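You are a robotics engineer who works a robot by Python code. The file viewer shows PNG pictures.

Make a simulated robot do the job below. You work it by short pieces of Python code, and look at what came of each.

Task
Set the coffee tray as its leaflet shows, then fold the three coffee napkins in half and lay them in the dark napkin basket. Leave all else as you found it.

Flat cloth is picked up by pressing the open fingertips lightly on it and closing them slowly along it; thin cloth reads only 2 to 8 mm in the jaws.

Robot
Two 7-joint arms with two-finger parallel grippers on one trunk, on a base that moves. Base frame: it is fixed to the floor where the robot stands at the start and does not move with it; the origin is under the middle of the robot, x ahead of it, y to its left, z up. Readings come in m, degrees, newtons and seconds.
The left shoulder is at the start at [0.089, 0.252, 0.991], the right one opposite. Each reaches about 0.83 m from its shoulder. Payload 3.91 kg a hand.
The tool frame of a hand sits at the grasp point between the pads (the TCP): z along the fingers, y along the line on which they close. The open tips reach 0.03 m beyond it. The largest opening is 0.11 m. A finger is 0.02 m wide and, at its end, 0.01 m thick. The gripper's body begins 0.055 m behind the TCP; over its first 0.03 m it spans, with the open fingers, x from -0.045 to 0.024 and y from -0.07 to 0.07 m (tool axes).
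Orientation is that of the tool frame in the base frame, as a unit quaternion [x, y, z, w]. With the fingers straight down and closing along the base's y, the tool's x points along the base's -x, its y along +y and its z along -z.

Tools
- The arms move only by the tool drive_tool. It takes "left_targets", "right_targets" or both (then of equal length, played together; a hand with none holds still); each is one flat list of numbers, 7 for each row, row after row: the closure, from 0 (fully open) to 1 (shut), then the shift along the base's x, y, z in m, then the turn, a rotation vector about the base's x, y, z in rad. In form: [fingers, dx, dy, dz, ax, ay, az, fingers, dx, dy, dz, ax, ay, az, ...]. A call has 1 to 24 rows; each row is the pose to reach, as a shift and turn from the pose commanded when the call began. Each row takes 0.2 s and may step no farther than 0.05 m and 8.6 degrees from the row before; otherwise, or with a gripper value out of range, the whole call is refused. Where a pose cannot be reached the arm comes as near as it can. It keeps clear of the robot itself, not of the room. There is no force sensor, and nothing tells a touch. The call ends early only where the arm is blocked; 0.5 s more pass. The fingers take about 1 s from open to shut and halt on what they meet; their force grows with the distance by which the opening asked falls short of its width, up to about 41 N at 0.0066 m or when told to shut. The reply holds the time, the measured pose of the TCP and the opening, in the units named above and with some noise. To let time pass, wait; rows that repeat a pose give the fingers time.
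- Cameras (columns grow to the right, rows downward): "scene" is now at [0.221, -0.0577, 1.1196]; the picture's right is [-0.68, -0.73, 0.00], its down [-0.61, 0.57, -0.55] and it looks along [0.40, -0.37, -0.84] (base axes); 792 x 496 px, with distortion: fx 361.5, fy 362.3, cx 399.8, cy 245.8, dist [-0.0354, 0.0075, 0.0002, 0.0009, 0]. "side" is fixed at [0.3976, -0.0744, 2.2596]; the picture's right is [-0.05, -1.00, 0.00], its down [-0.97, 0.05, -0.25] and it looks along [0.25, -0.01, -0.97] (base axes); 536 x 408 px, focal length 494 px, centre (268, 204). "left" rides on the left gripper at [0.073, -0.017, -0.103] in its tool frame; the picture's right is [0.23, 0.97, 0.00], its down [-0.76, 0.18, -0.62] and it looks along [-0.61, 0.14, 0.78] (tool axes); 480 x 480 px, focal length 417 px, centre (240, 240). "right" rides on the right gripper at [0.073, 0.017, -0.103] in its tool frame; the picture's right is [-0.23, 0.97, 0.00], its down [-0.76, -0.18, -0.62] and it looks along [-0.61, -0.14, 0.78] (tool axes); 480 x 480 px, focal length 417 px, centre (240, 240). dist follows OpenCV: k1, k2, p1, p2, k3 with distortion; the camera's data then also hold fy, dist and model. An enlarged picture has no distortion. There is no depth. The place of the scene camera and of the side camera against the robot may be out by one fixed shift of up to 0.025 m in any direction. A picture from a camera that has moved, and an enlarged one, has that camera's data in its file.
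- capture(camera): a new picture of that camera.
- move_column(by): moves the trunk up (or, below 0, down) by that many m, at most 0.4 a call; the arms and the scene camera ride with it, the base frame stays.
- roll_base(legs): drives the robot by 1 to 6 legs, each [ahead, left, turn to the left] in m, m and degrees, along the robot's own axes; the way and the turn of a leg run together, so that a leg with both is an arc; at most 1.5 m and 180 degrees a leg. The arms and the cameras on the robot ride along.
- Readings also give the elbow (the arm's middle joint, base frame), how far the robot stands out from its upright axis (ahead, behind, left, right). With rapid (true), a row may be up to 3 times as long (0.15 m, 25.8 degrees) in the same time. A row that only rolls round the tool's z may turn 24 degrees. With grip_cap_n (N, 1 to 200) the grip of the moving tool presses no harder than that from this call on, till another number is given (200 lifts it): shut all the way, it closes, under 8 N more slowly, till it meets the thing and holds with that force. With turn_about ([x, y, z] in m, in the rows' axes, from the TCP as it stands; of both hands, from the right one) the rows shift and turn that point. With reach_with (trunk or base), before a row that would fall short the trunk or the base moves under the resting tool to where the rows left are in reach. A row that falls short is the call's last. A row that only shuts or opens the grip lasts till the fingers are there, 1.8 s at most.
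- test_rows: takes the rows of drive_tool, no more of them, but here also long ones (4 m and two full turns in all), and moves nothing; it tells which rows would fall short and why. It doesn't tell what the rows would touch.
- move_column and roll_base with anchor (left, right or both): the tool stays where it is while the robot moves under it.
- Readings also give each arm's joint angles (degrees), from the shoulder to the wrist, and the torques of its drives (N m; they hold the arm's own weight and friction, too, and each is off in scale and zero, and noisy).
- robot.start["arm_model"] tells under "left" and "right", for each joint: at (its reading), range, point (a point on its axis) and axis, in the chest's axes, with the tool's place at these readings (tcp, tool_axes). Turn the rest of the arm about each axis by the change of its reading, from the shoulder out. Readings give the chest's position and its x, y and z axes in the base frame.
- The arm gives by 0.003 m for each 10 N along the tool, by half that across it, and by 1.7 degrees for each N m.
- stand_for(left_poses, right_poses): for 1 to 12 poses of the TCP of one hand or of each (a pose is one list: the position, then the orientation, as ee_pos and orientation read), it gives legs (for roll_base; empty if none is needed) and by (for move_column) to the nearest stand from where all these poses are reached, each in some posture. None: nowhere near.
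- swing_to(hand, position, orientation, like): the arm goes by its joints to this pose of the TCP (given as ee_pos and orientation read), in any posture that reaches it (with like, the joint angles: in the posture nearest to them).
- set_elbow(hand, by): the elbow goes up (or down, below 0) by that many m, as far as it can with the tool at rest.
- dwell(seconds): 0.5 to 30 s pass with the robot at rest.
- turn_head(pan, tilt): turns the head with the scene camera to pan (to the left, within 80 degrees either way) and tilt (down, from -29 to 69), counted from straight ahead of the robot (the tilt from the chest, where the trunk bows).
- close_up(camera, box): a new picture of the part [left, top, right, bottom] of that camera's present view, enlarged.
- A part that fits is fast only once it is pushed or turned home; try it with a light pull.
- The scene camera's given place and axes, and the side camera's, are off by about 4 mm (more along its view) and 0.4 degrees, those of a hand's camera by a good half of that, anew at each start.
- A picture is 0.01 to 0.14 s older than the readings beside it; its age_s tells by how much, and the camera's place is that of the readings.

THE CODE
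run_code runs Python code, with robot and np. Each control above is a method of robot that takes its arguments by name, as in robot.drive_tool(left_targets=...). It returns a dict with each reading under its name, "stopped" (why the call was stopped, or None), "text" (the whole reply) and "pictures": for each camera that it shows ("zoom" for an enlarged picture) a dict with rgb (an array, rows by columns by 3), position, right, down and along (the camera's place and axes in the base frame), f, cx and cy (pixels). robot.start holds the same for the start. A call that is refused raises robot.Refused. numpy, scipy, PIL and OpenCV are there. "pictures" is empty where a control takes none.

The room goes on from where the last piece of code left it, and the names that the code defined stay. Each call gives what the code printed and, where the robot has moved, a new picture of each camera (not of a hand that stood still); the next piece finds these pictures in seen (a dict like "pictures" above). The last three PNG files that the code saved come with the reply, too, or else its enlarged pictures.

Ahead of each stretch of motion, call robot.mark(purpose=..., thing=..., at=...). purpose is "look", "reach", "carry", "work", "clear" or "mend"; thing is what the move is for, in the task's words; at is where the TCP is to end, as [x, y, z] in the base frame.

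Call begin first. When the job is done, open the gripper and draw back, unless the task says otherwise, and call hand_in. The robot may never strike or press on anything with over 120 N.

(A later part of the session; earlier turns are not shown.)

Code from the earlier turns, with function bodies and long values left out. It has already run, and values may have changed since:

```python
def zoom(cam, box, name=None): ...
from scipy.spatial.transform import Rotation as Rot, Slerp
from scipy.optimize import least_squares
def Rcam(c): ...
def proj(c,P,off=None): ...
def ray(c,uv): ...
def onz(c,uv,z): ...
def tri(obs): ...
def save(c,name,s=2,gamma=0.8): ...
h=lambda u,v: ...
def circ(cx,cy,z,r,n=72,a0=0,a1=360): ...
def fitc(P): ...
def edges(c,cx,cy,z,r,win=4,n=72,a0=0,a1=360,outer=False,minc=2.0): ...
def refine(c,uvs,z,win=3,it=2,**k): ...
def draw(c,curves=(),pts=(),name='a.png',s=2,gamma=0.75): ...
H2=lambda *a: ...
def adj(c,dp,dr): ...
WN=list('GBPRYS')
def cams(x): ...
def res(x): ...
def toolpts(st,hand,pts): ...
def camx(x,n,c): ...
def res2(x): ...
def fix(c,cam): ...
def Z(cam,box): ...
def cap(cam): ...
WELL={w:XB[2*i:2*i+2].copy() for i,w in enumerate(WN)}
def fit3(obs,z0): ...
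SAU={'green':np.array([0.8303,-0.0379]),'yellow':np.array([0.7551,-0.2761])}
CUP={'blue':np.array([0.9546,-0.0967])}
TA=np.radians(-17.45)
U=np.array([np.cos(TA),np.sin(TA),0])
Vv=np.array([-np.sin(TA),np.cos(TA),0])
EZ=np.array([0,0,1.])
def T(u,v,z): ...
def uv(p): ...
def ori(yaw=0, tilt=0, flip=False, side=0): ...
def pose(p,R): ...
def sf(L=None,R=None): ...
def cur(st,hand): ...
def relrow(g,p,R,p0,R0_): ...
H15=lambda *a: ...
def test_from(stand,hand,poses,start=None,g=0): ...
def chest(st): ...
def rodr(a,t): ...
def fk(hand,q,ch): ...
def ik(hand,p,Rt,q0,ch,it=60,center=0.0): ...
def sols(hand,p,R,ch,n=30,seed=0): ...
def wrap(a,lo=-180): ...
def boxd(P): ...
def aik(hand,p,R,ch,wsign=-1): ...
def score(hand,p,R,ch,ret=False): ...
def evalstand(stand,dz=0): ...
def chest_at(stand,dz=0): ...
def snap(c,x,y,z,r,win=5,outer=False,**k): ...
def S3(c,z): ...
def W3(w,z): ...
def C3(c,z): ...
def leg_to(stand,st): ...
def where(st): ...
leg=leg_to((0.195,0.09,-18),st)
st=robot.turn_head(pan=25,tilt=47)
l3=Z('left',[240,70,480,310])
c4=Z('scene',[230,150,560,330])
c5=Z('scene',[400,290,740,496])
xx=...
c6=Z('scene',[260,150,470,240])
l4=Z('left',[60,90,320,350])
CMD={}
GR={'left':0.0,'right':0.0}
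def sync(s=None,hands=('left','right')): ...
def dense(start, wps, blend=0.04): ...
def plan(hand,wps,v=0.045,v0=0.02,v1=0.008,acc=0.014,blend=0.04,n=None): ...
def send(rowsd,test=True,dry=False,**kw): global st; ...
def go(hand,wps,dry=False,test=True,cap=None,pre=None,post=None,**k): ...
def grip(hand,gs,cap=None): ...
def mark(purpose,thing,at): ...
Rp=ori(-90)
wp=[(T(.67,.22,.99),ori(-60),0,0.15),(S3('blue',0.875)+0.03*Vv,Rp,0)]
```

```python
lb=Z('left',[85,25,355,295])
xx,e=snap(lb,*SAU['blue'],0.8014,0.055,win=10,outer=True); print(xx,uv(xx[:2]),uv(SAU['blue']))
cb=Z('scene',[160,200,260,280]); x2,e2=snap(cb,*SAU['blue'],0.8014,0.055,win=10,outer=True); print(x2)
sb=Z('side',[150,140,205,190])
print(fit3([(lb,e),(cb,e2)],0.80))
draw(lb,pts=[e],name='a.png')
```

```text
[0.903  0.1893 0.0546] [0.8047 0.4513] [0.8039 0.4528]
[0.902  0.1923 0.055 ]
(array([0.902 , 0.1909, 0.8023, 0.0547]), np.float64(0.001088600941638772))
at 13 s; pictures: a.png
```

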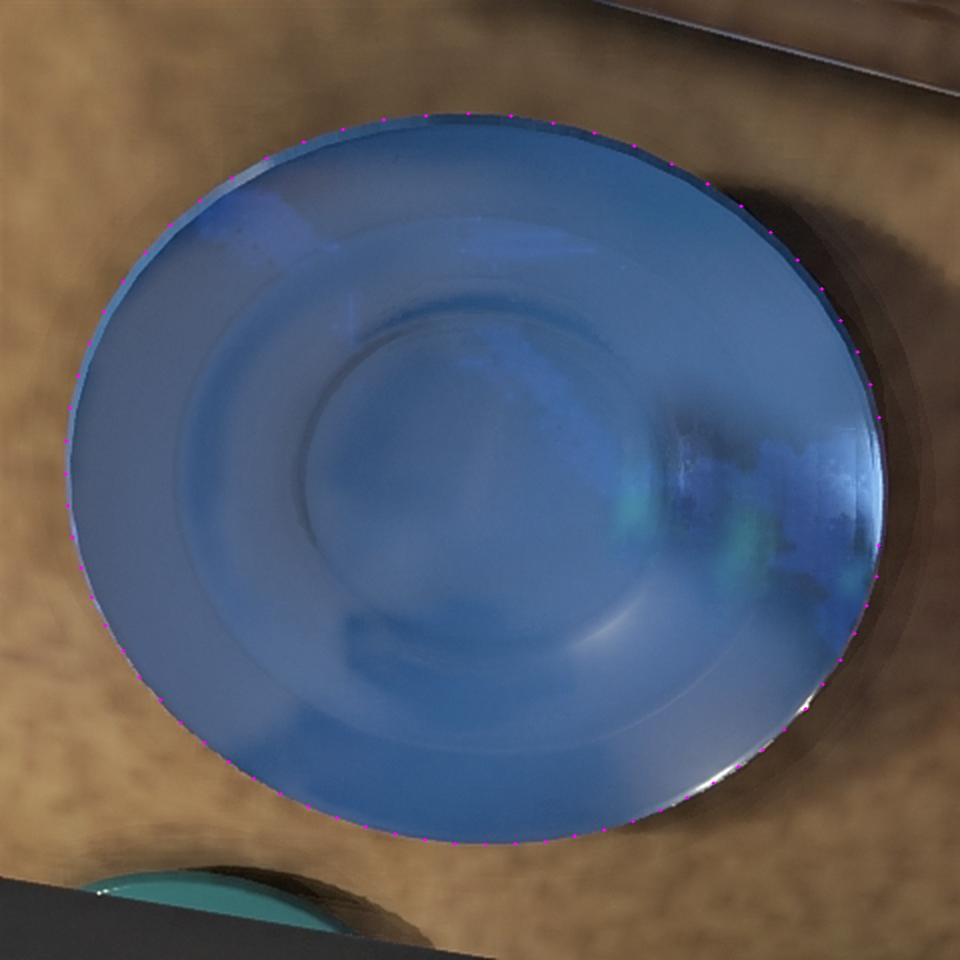

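```python
def syncp(hand): CMD[hand]=(cur(st,hand)[0],CMD[hand][1])
syncp('left'); c0=xx[:2].copy()
g=np.r_[c0,0.8195]
go('left',[(g+0.029*Vv,Rp,0,0.008),(g,Rp,0)],v=0.016,v0=0.012,v1=0.004,acc=0.004)
lb=Z('left',[0,0,480,480]); save(lb,'a.png')
```

```text
left 7 rows t 14.4 uvz [0.8031 0.4511 0.8227] err mm [-1.6  0.2  3.2] deg 0.2 w 0.1101 q [101, 78, -85, 91, 86, -78, -59] elbow [0.53 0.58 1.08]
at 14 s; pictures: scene, left, side, a.png
```

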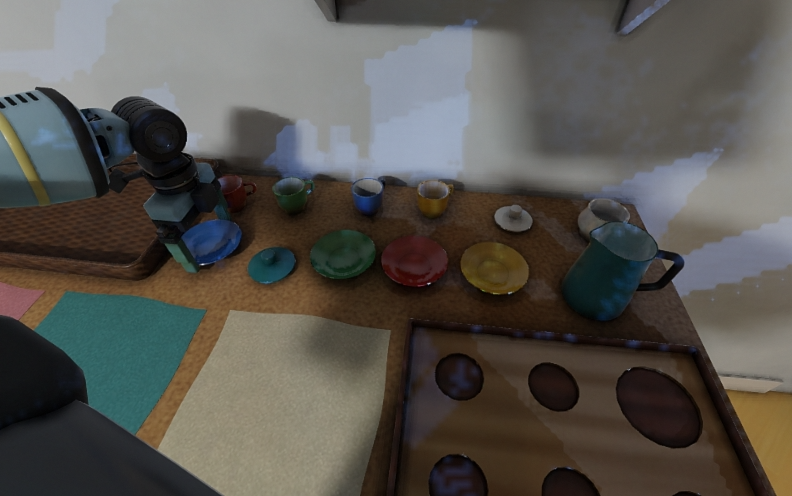

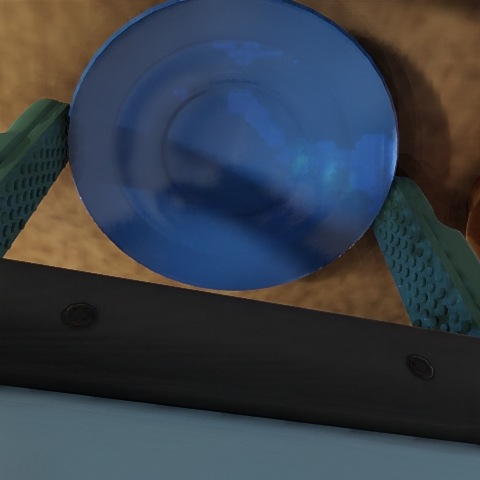

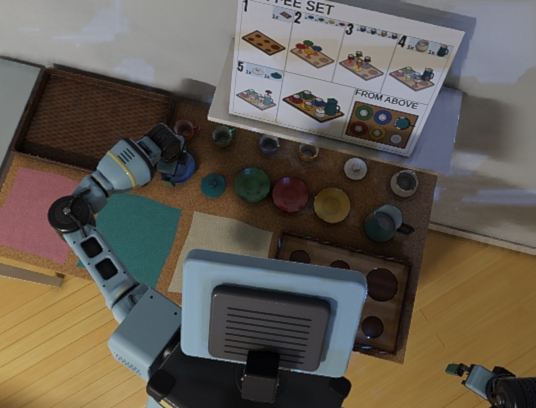

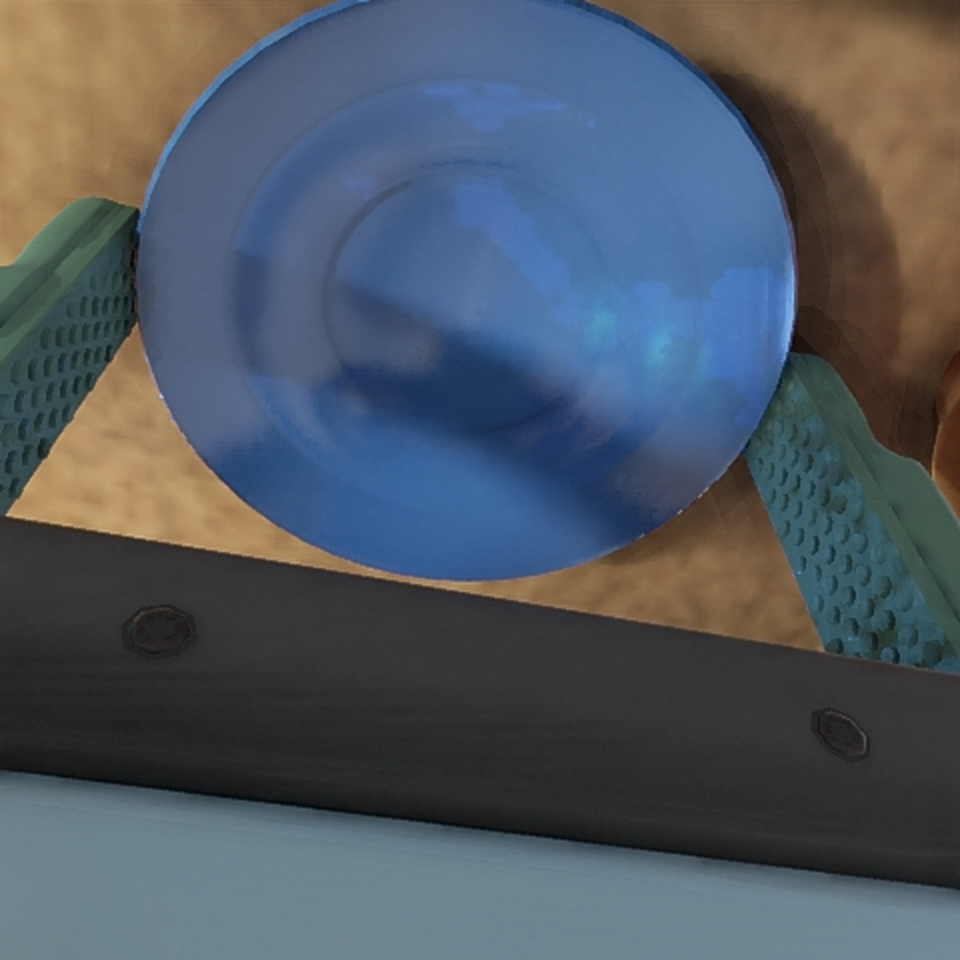

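```python
def fit_known(c,e,r,z0,tilt=False):
    x,_=fitc(onz(c,e,z0)); p=np.array(c['position']); d=ray(c,e)
    def f(a):
        n=np.array([a[3],a[4],1.]) if tilt else EZ; n=n/np.linalg.norm(n)
        t=((a[:3]-p)@n)/(d@n); return np.linalg.norm(p+d*t[:,None]-a[:3],axis=1)-r
    s=least_squares(f,[x[0],x[1],z0]+([0,0] if tilt else []),loss='soft_l1',f_scale=0.0003)
    return s.x,np.median(np.abs(s.fun))
def intool(hand,P,s=None):
    p,R=cur(s or st,hand); return R.inv().apply(np.array(P)-p)
rr=robot.capture(camera='left'); print({k:rr[k] for k in rr if k.startswith('left_e')})
xx,e=snap(lb,*c0,0.8014,0.0547,win=10,outer=False); print(xx,uv(xx[:2]),len(e))
a,_=fit_known(lb,e,0.0547,0.80); print(a,_,intool('left',a))
a,_=fit_known(lb,e,0.0547,0.80,True); print(a,_,intool('left',a[:3]))
cb=Z('scene',[150,205,260,285]); save(cb,'a.png',s=1.5); print(st['chest position'])
```

```text
{}
[0.9019 0.1884 0.054 ] [0.8039 0.4502] 62
[0.9018 0.1874 0.7997] 7.792382337498682e-05 [-0.0018  0.001   0.023 ]
[ 0.9016  0.1874  0.7999 -0.0046 -0.0035] 5.448605577912727e-05 [-0.0019  0.0009  0.0228]
[0.2554, -0.0034, 1.1153]
at 14 s; pictures: a.png
```

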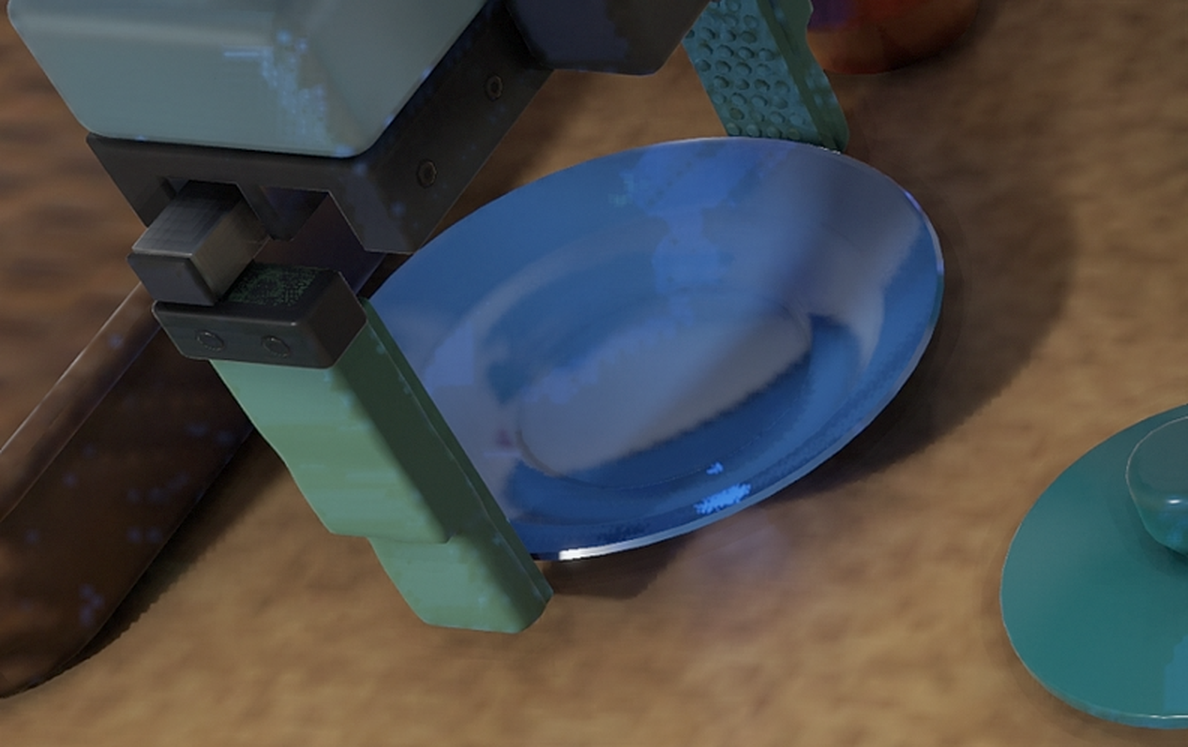

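```python
send({'left':np.array([[0,0,0,-0.003,0,0,0],[0,0,0,-0.003,0,0,0],[0.12,0,0,-0.003,0,0,0]])},test=False,grip_cap_n=20)
def held_saucer(r=0.0547,zt=0.02):
    lb=Z('left',[0,0,480,480]); p,R=cur(st,'left'); c=p+R.apply([0,0,zt])
    xx,e=snap(lb,c[0],c[1],c[2],r,win=12)
    a,m=fit_known(lb,e,r,c[2],True); it=intool('left',a[:3]); print('held',a,'res',round(m,5),len(e),'in tool',it); return it,a,lb,e
it,a,lb,e=held_saucer()
```

```text
left 3 rows t 15.5 uvz [0.8034 0.4513 0.8194] err mm [-1.2  0.3  2.9] deg 0.3 w 0.1092 q [101, 78, -85, 90, 86, -77, -59] elbow [0.53 0.58 1.08]
held [ 0.9022  0.1879  0.7991 -0.0015  0.0008] res 5e-05 58 in tool [-0.0015  0.001   0.0203]
at 16 s; pictures: scene, left, side, 112_zoom.png
```

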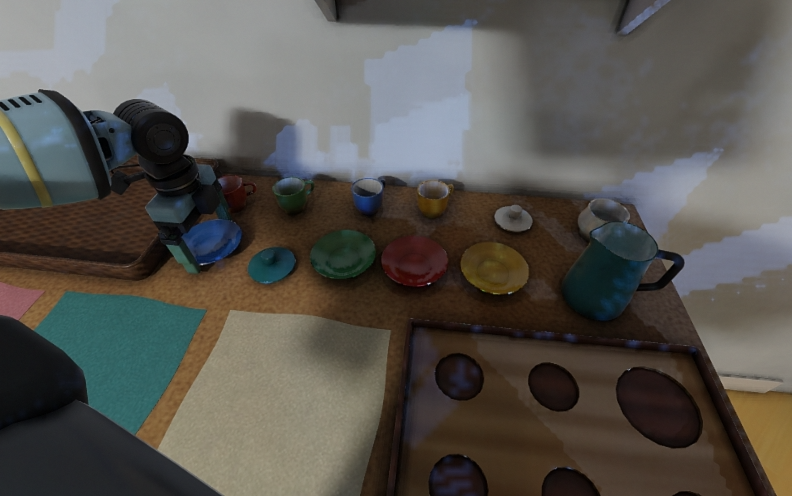

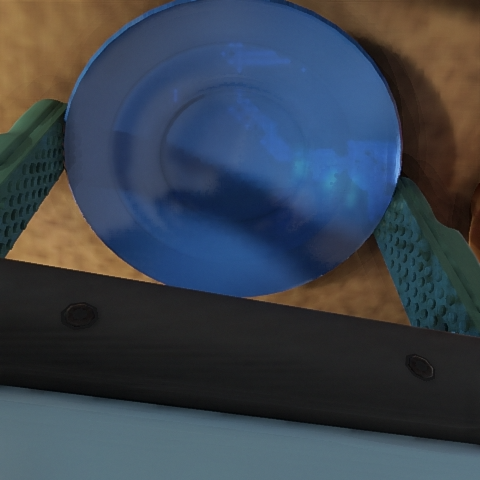

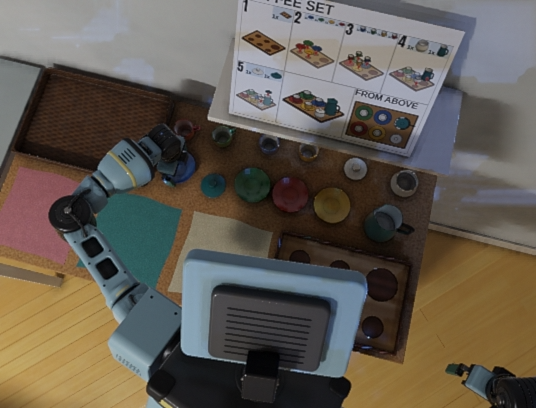

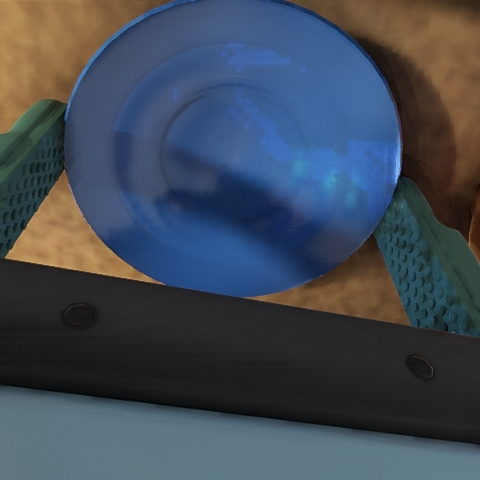

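```python
syncp('left')
mark('carry','blue saucer',W3('B',0.83))
p=CMD['left'][0]
go('left',[(p+[0,0,0.035],Rp,0.12)],v=0.02,v0=0.006,v1=0.015,acc=0.006)
it,a,lb,e=held_saucer()
```

```text
left 3 rows t 16.5 uvz [0.8036 0.4518 0.8542] err mm [ 0.3  0.4 -0.2] deg 0.3 w 0.1092 q [104, 79, -82, 92, 87, -83, -59] elbow [0.53 0.58 1.09]
held [0.9012 0.1885 0.8366 0.0072 0.0115] res 0.0001 55 in tool [-0.0016 -0.0004  0.0176]
at 16 s; pictures: scene, left, side, 116_zoom.png
```

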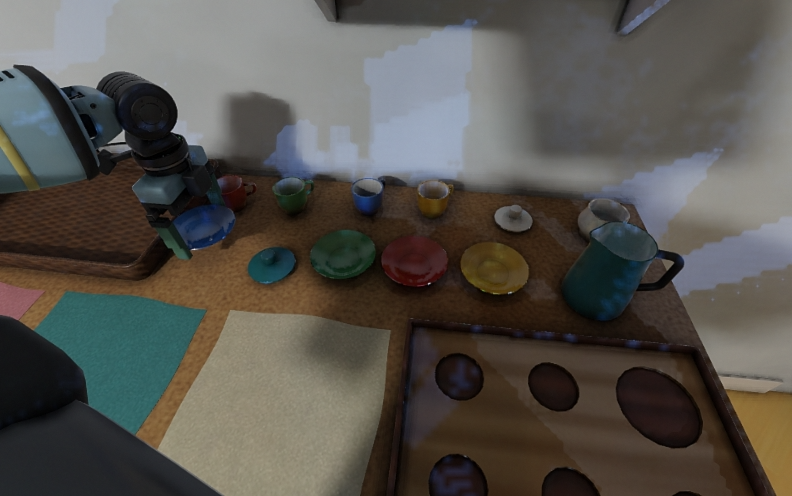

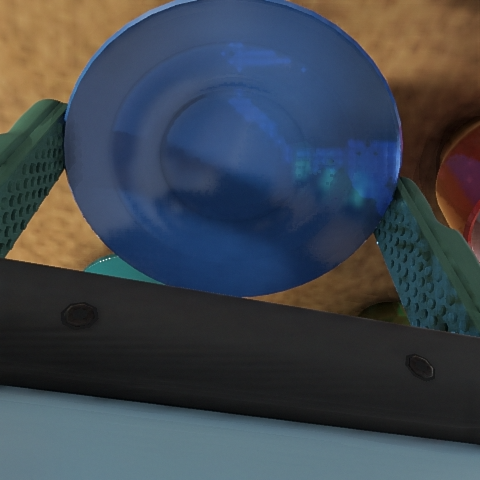

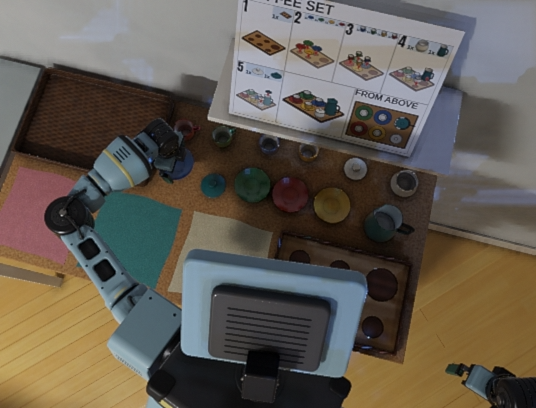

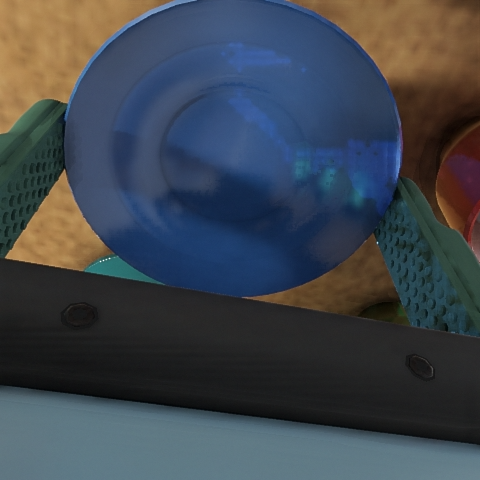

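```python
Rd=ori(-135); off=np.array([-0.0015,0,0])
def tcp_for(xy,z,R,off): 
    d=R.apply(off); return np.r_[np.array(xy)-d[:2],z]
hov=tcp_for(WELL['B'],0.845,Rd,off)
go('left',[(T(.775,.40,.885),ori(-94),0.12,0.05),(tcp_for(WELL['B'],0.885,Rd,off)+0.02*Vv,Rd,0.12,0.04),(hov,Rd,0.12)],v=0.042,acc=0.01)
lb=Z('left',[0,0,480,480])
cb=Z('scene',[400,280,740,496]); save(cb,'a.png')
```

```text
left 17 rows t 20.3 uvz [ 0.6182 -0.1003  0.8432] err mm [ 0.7  0.6 -1.8] deg 0.2 w 0.1092 q [110, 6, -91, 89, 81, -88, -32] elbow [0.66 0.21 1.05]
at 20 s; pictures: scene, left, side, a.png
```

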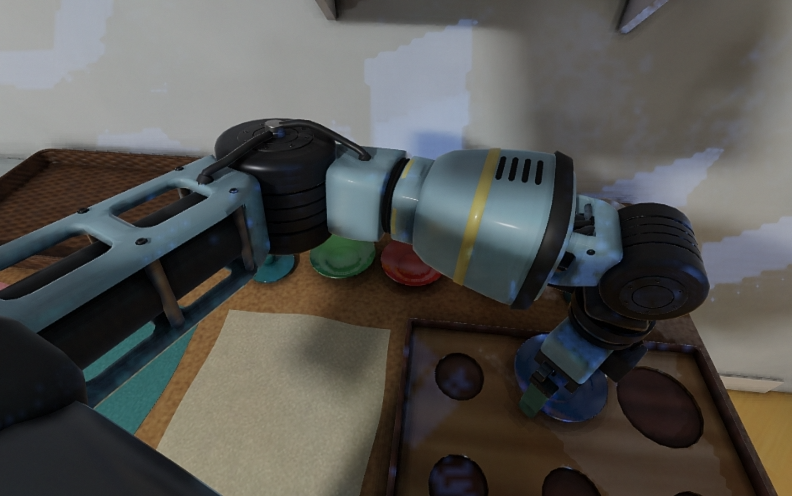

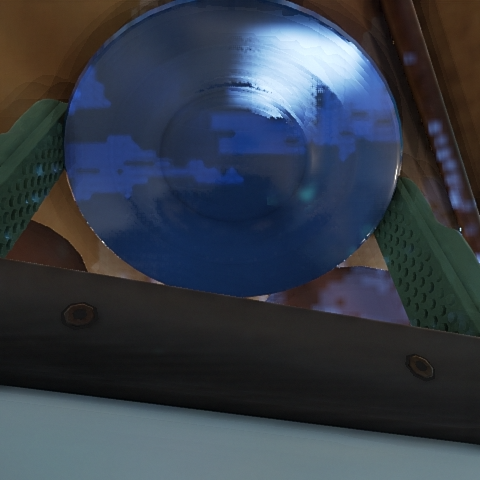

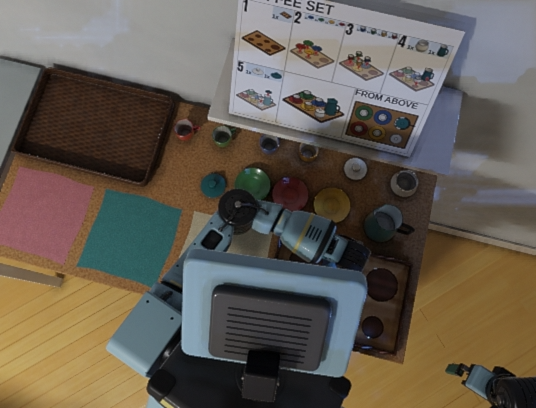

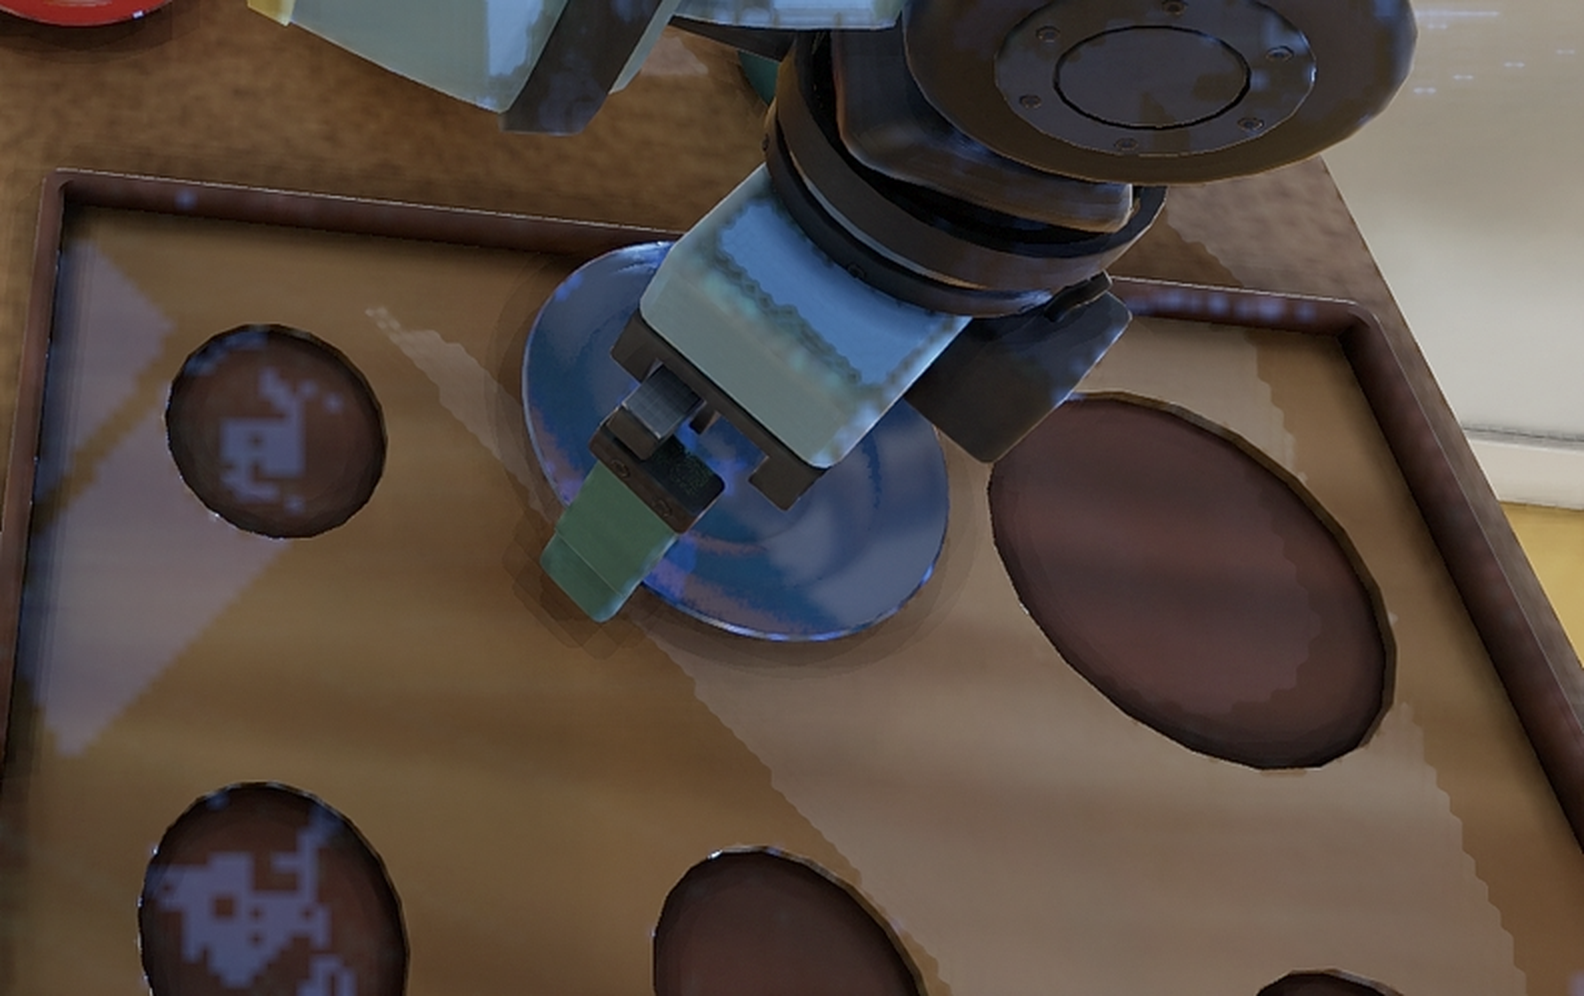

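```python
WR={w:(0.0495 if w=='P' else 0.0316) for w in WN}
def register(c,ws,win=8):
    ds=[]
    for w in ws:
        xx,e=snap(c,*WELL[w],0.7938,WR[w],win=win,outer=True); ds.append(xx[:2]-WELL[w]); print('  well',w,(ds[-1]*1000).round(1),round(xx[2],4),len(e))
    d=np.median(ds,0); c=dict(c); c['position']=c['position']-np.r_[d,0]; return c
cb2=register(cb,'GPR')
p,R=cur(st,'left'); zc_=p[2]-0.0193
xx,e=snap(cb2,*WELL['B'],zc_,0.0547,win=7,outer=True); print(xx,(xx[:2]-WELL['B'])*1000,len(e))
a,m=fit_known(cb2,e,0.0547,zc_); print(a,(a[:2]-WELL['B'])*1000,m,zc_)
draw(cb2,[circ(*WELL['B'],zc_,0.0547)],[e],name='a.png')
draw(lb,[circ(*WELL[w],0.7938,WR[w],n=120) for w in 'YP'],name='b.png')
```

```text
well G [-0.   1.3] 0.0318 72
  well P [-0.2  1.2] 0.0496 66
  well R [-0.3  1.3] 0.0318 44
[ 0.5599 -0.2817  0.0551] [2.2054 0.6122] 55
[ 0.5588 -0.28    0.8271] [1.0773 2.3611] 8.390108663311469e-05 0.8239
at 20 s; pictures: a.png, b.png
```

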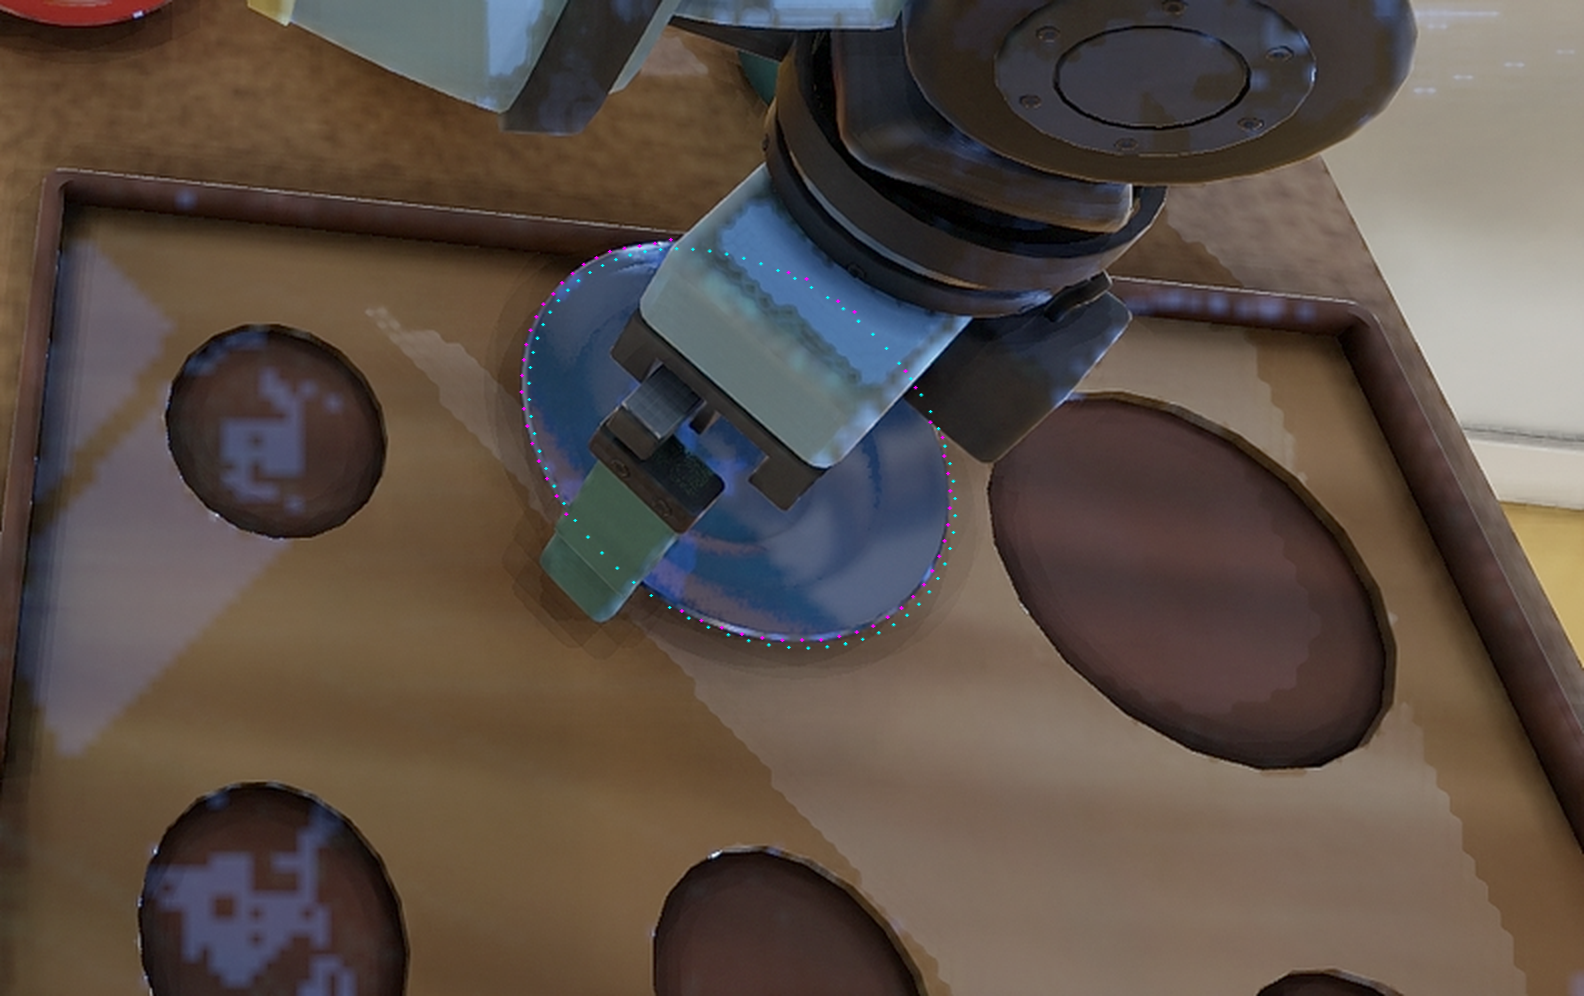

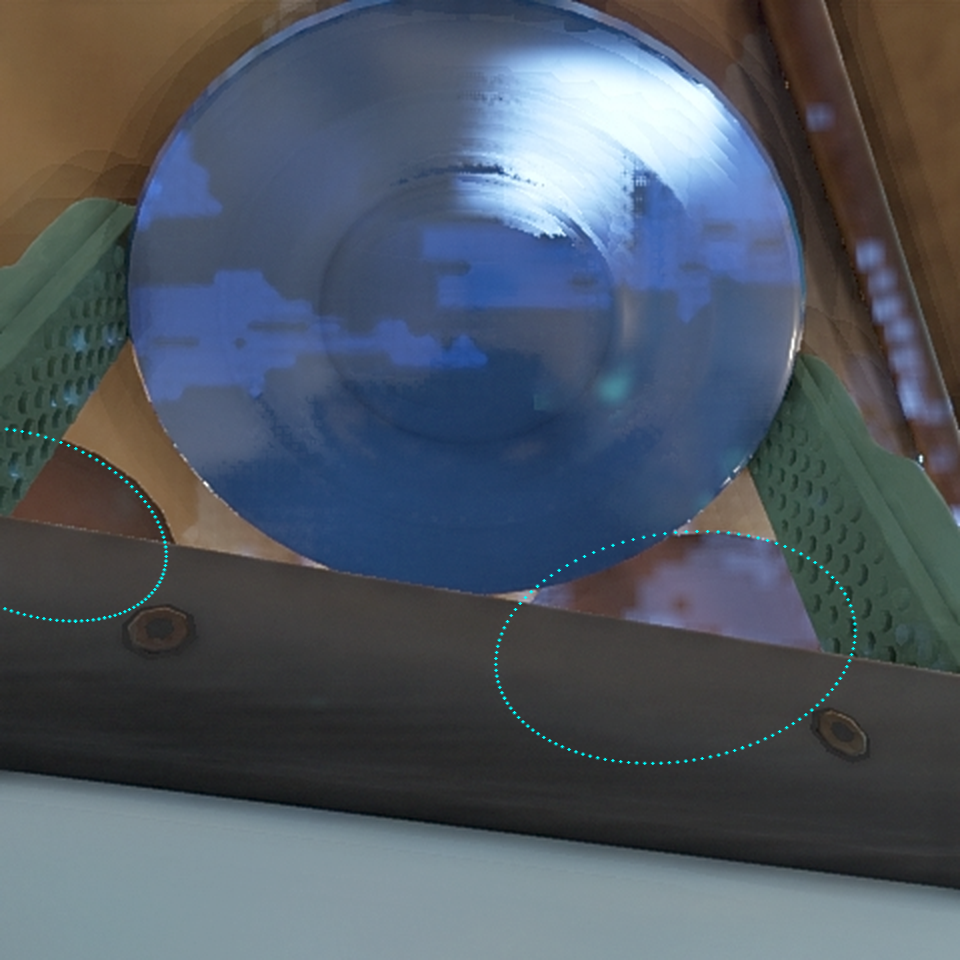

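```python
p=CMD['left'][0]+T(-0.0007,-0.0015,0); p[2]=0.829
go('left',[(p,Rd,0.12)],v=0.008,v0=0.006,v1=0.002,acc=0.002,post=[0.12])
it,a,lb,e=held_saucer()
mark('clear','blue saucer',p+[0,0,0.05])
grip('left',[0])
it,a,lb,e=held_saucer()
cb=register(Z('scene',[400,280,740,496]),'GPR')
xx,e=snap(cb,*WELL['B'],0.811,0.0547,win=7,outer=True); print(xx,(xx[:2]-WELL['B'])*1000,len(e)); print(fit_known(cb,e,0.0547,0.811,True))
draw(cb,[circ(*WELL['B'],0.811,0.0547)],name='a.png')
```

```text
left 5 rows t 21.4 uvz [ 0.6177 -0.1028  0.8271] err mm [ 0.5 -0.4 -1.9] deg 0.1 w 0.1092 q [109, 5, -92, 88, 80, -87, -33] elbow [0.66 0.2  1.04]
held [ 0.5581 -0.2849  0.8098 -0.0029  0.0111] res 0.00015 51 in tool [-0.001   0.0013  0.0173]
left 1 rows t 22.0 uvz [ 0.6177 -0.1028  0.8271] err mm [ 0.5 -0.4 -1.9] deg 0.2 w 0.11 q [109, 5, -92, 88, 80, -87, -33] elbow [0.66 0.2  1.04]
held [ 0.5579 -0.2854  0.8083 -0.0035  0.0021] res 0.0001 60 in tool [-0.0014  0.0016  0.0188]
  well G [-0.1  1.3] 0.0318 72
  well P [-0.2  1.2] 0.0496 67
  well R [-0.3  1.3] 0.0318 44
[ 0.5584 -0.2817  0.0547] [0.6644 0.6297] 57
(array([ 0.5587, -0.2823,  0.8097, -0.0016,  0.0132]), np.float64(0.00012779229645133727))
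at 22 s; pictures: scene, left, side, a.png
```

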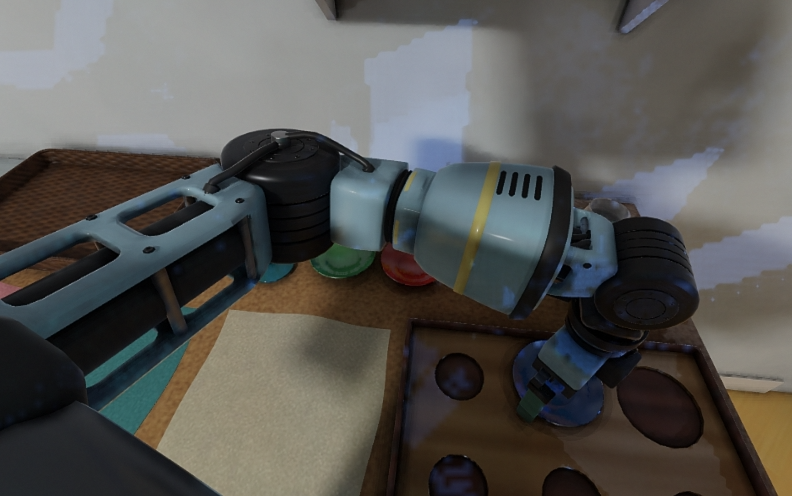

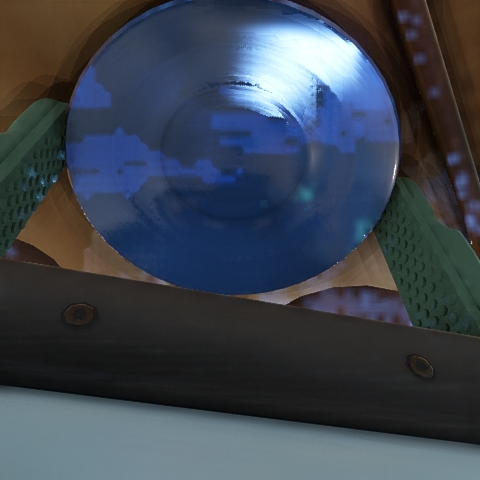

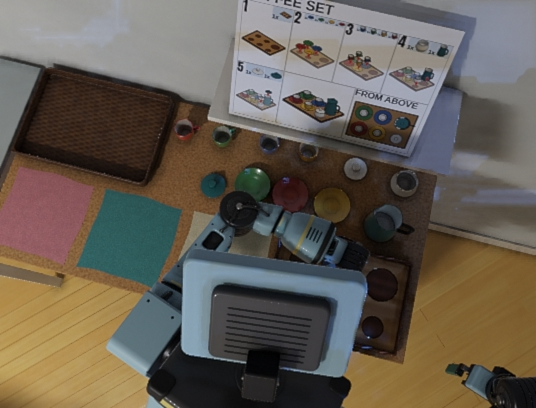

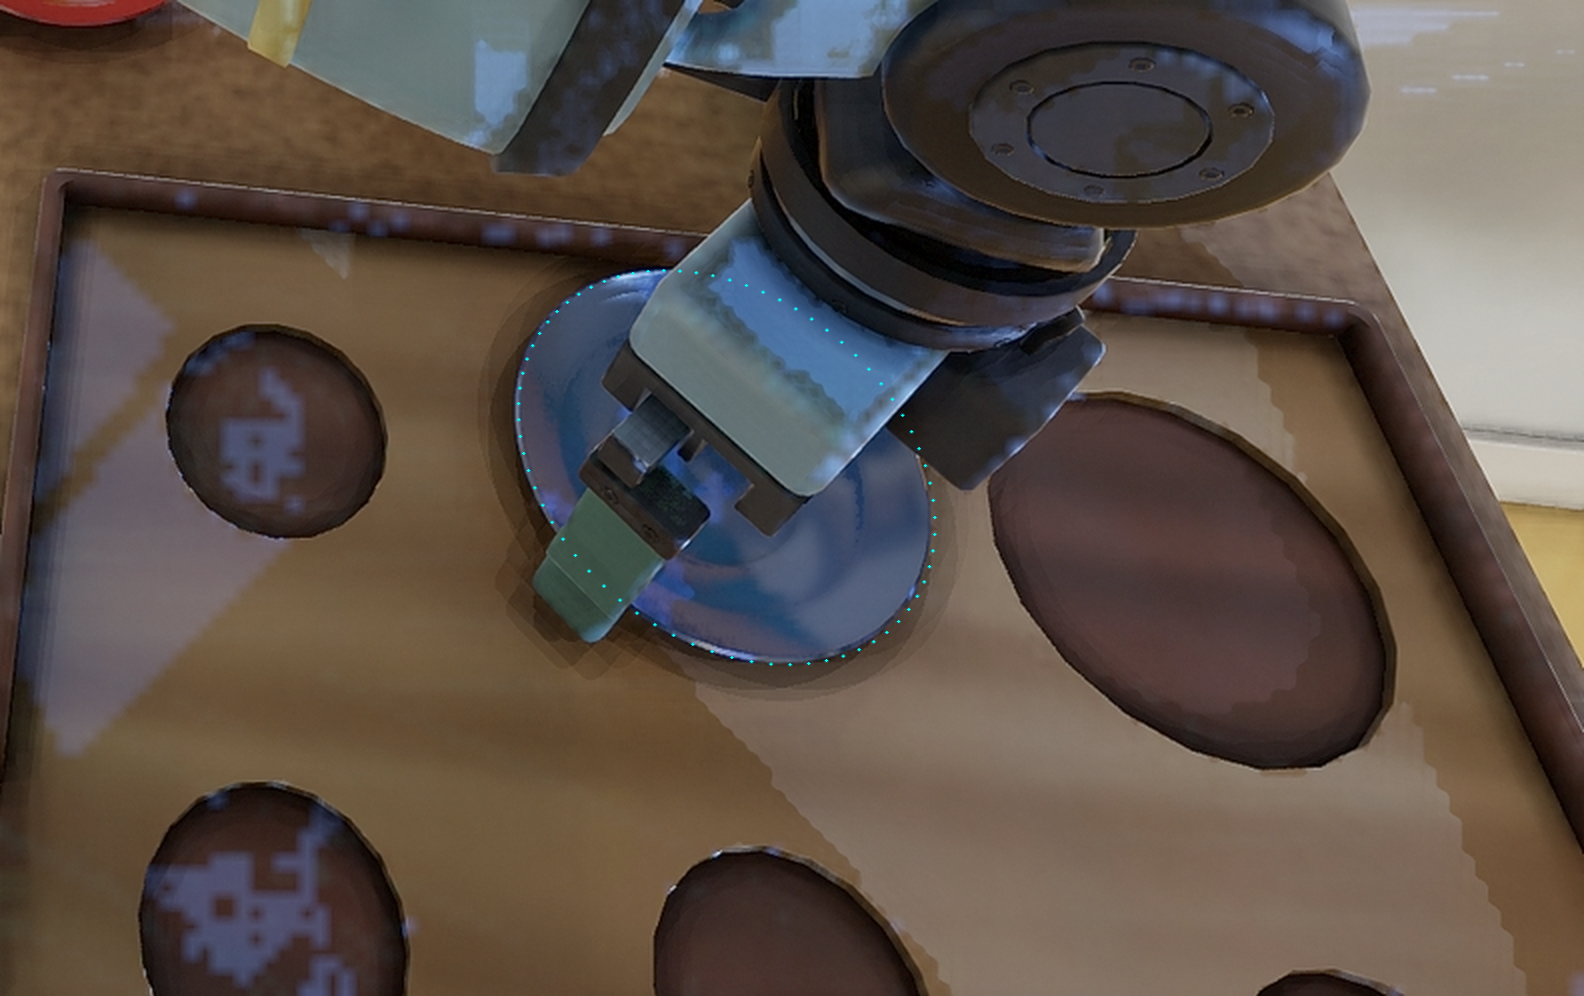

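```python
def leave_saucer():
    p,R=CMD['left']; return [(p+R.apply([0.006,0,0])+[0,0,0.014],R,0,0.004),(p+R.apply([0.012,0,0])+[0,0,0.05],R,0,0.025)]
def pre_saucer(c): return (S3(c,0.868)+0.029*Vv,Rp,0)
mark('reach','green saucer',S3('green',0.819))
go('left',leave_saucer()+[(S3('green',0.895)+0.005*Vv-0.01*U,Rp,0,0.03),pre_saucer('green')],v0=0.005,acc=0.008,v=0.042)
def see_saucer(c):
    lb=Z('left',[60,0,390,330]); xx,e=snap(lb,*SAU[c],0.8005,0.0547,win=10,outer=True); print(c,xx,uv(xx[:2])-uv(SAU[c]),len(e)); return xx[:2]
c0=see_saucer('green')
def check_saucer(w,ws,box=[400,280,740,496]):
    cb=register(Z('scene',box),ws)
    xx,e=snap(cb,*WELL[w],0.8105,0.0547,win=7,outer=True); print(w,xx,'off uv mm',uv(xx[:2]-WELL[w])*1000,len(e),fit_known(cb,e,0.0547,0.811,True)); return cb
cb=check_saucer('B','GPR')
```

```text
left 15 rows t 25.5 uvz [0.8037 0.2415 0.8672] err mm [ 0.1 -0.4 -0.8] deg 0.2 w 0.11 q [110, 57, -86, 97, 85, -88, -31] elbow [0.62 0.49 1.08]
green [ 0.8299 -0.0393  0.0547] [ 0.     -0.0014] 68
  well G [-0.1  1.2] 0.0318 72
  well P [-0.2  1.2] 0.0496 72
  well R [-0.3  1.2] 0.0318 45
B [ 0.559  -0.2816  0.0546] off uv mm [1.0472 1.1403] 72 (array([ 0.5593, -0.2819,  0.8099,  0.0001,  0.0011]), np.float64(8.848682174831396e-05))
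at 25 s; pictures: scene, left, side, 132_zoom.png, 133_zoom.png
```

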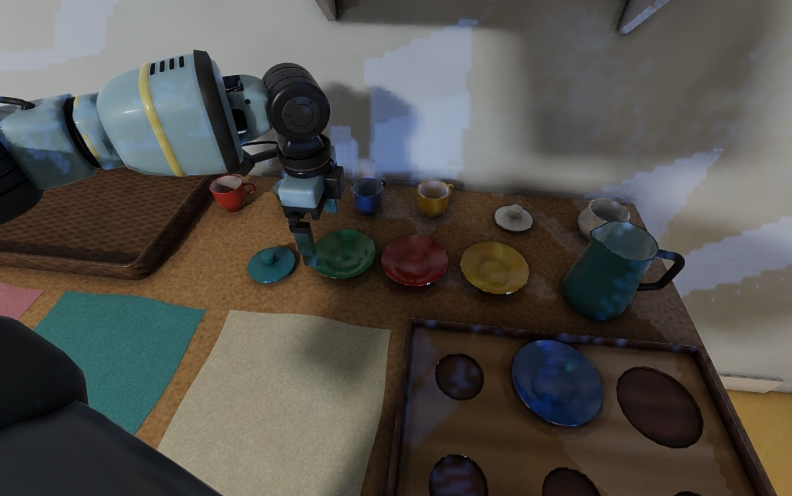

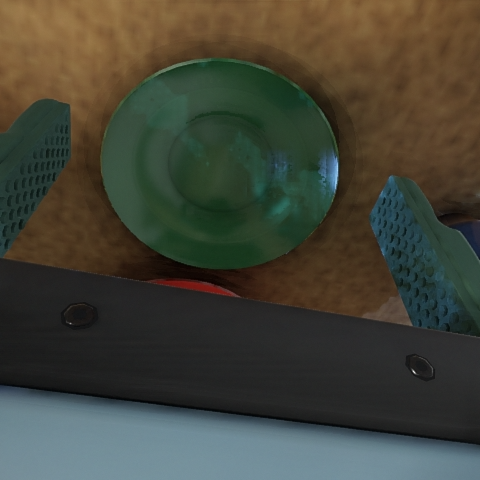

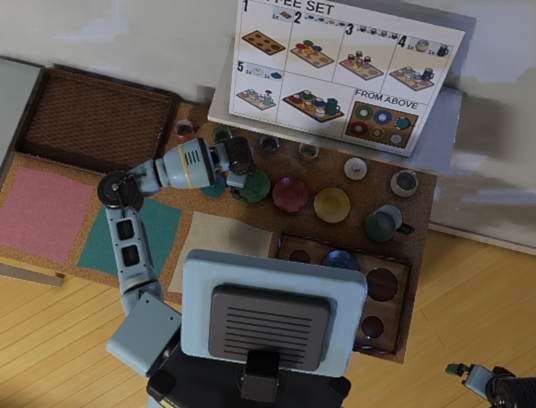

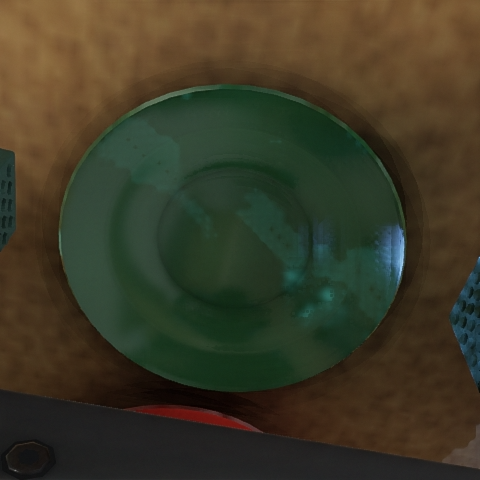

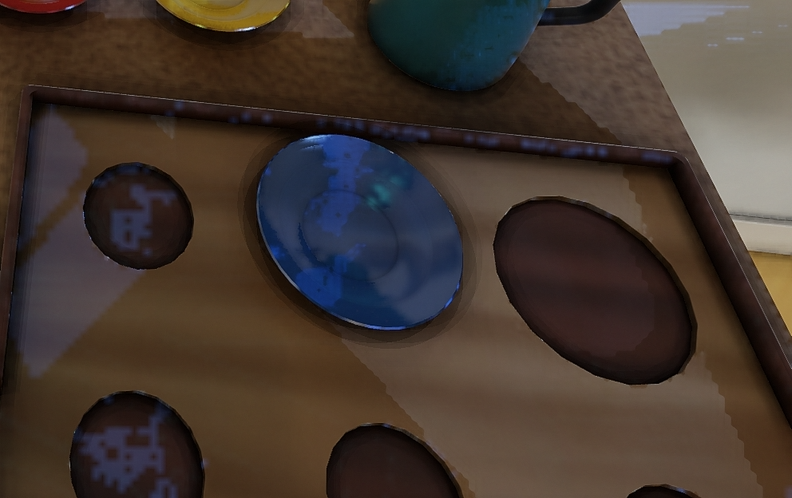

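```python
def held_saucer(r=0.0547,zt=0.02):
    lb=Z('left',[0,0,480,480]); p,R=cur(st,'left'); c=p+R.apply([0,0,zt])
    xx,e=snap(lb,c[0],c[1],c[2],r,win=12,outer=True)
    a,m=fit_known(lb,e,r,c[2],False); it=intool('left',a[:3]); b,m2=fit_known(lb,e,r,c[2],True)
    print('held in tool',it,'res',round(m,5),len(e),'tilt',b[3:],intool('left',b[:3])); return it
def take_saucer(c0):
    err=cur(st,'left')[0]-CMD['left'][0]
    g=np.r_[c0-0.5*err[:2]-0.0006*U[:2],0.8188]
    go('left',[(g+0.029*Vv,Rp,0,0.008),(g,Rp,0)],v=0.016,v0=0.012,v1=0.004,acc=0.004,post=[0,0.12],cap=20)
    return held_saucer()
it=take_saucer(c0)
```

```text
left 8 rows t 27.5 uvz [0.8028 0.2126 0.8181] err mm [ 0.3  1.  -0.7] deg 0.3 w 0.1092 q [106, 52, -88, 94, 81, -82, -28] elbow [0.63 0.46 1.05]
held in tool [-0.0042  0.0013  0.0177] res 0.00017 44 tilt [-0.0032  0.0047] [-0.0041  0.0012  0.0178]
at 28 s; pictures: scene, left, side, 137_zoom.png
```

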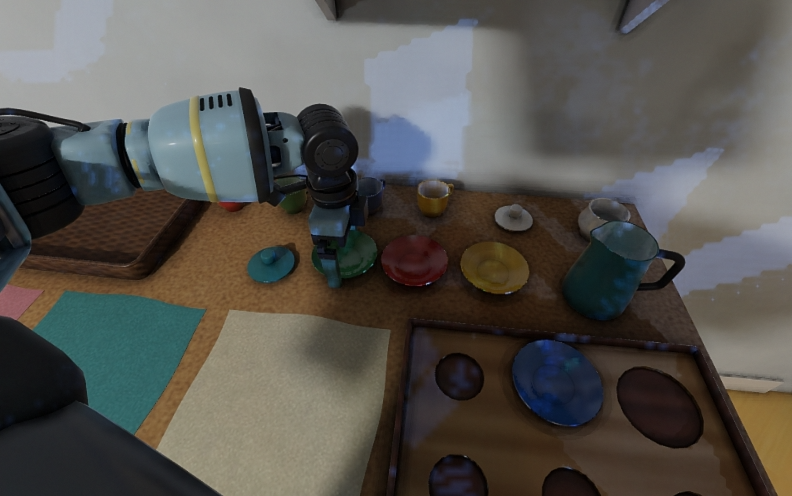

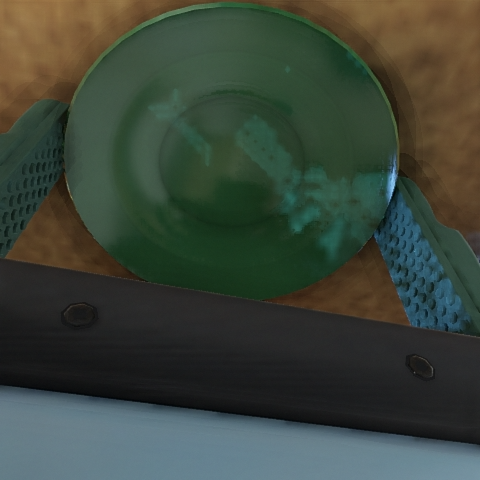

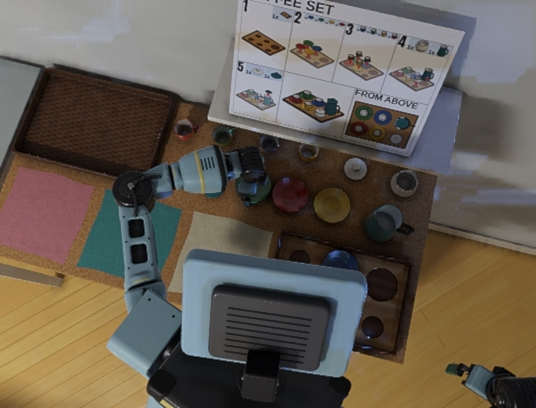

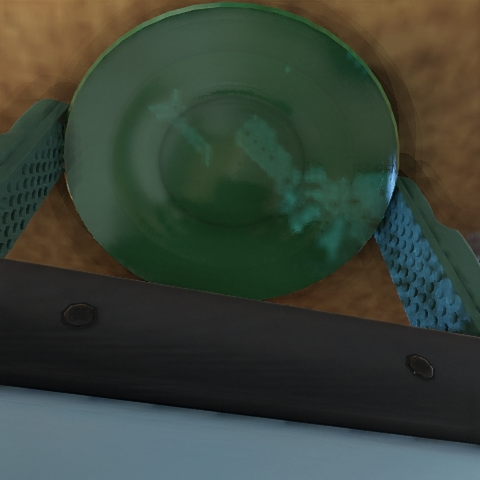

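```python
def carry_saucer(name,w,it,Rd,ws,via=None,box=[400,280,740,496]):
    off=np.array([it[0],0,0]); p,R=CMD['left']; zf=p[2]+0.009
    hov=tcp_for(WELL[w],zf+0.012,Rd,off); mark('carry',name,np.r_[hov[:2],zf])
    d=hov-p; d[2]=0; d/=np.linalg.norm(d)
    wps=[(p+[0,0,0.055]+0.004*d,R,0.12,0.028)]+(via or [])+[(np.r_[hov[:2],zf+0.055]-0.004*d,Rd,0.12,0.028),(hov,Rd,0.12)]
    go('left',wps,v=0.042,v0=0.007,v1=0.005,acc=0.008)
    return zf,measure_hover(w,it,ws,box)
def measure_hover(w,it,ws,box):
    cb=register(Z('scene',box),ws)
    zc_=0.5*(cur(st,'left')[0][2]+CMD['left'][0][2])-it[2]+0.0005
    xx,e=snap(cb,*WELL[w],zc_,0.0547,win=7,outer=True); a,m=fit_known(cb,e,0.0547,zc_)
    print('hover off uv mm',uv(xx[:2]-WELL[w])*1000,'r',xx[2],len(e),'free z',uv(a[:2]-WELL[w])*1000,a[2],zc_)
    draw(cb,[circ(*WELL[w],zc_,0.0547)],[e],name='a.png'); return xx[:2]-WELL[w]
zf,d=carry_saucer('green saucer','G',it,Rd,'PR')
it2=held_saucer()
```

```text
left 13 rows t 30.4 uvz [0.6189 0.022  0.837 ] err mm [-0.5  1.6 -2.8] deg 0.2 w 0.1092 q [108, 27, -91, 113, 78, -88, -30] elbow [0.67 0.33 1.04]
  well P [-0.2  1.2] 0.0496 72
  well R [-0.3  1.2] 0.0318 44
hover off uv mm [-0.9086  2.2427] r 0.05376166289192896 50 free z [2.3049 1.553 ] 0.814423859740812 0.8211618245069937
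held in tool [-0.0028  0.0011  0.0166] res 0.00013 62 tilt [0.0014 0.0077] [-0.0028  0.001   0.0167]
at 30 s; pictures: scene, left, side, a.png
```

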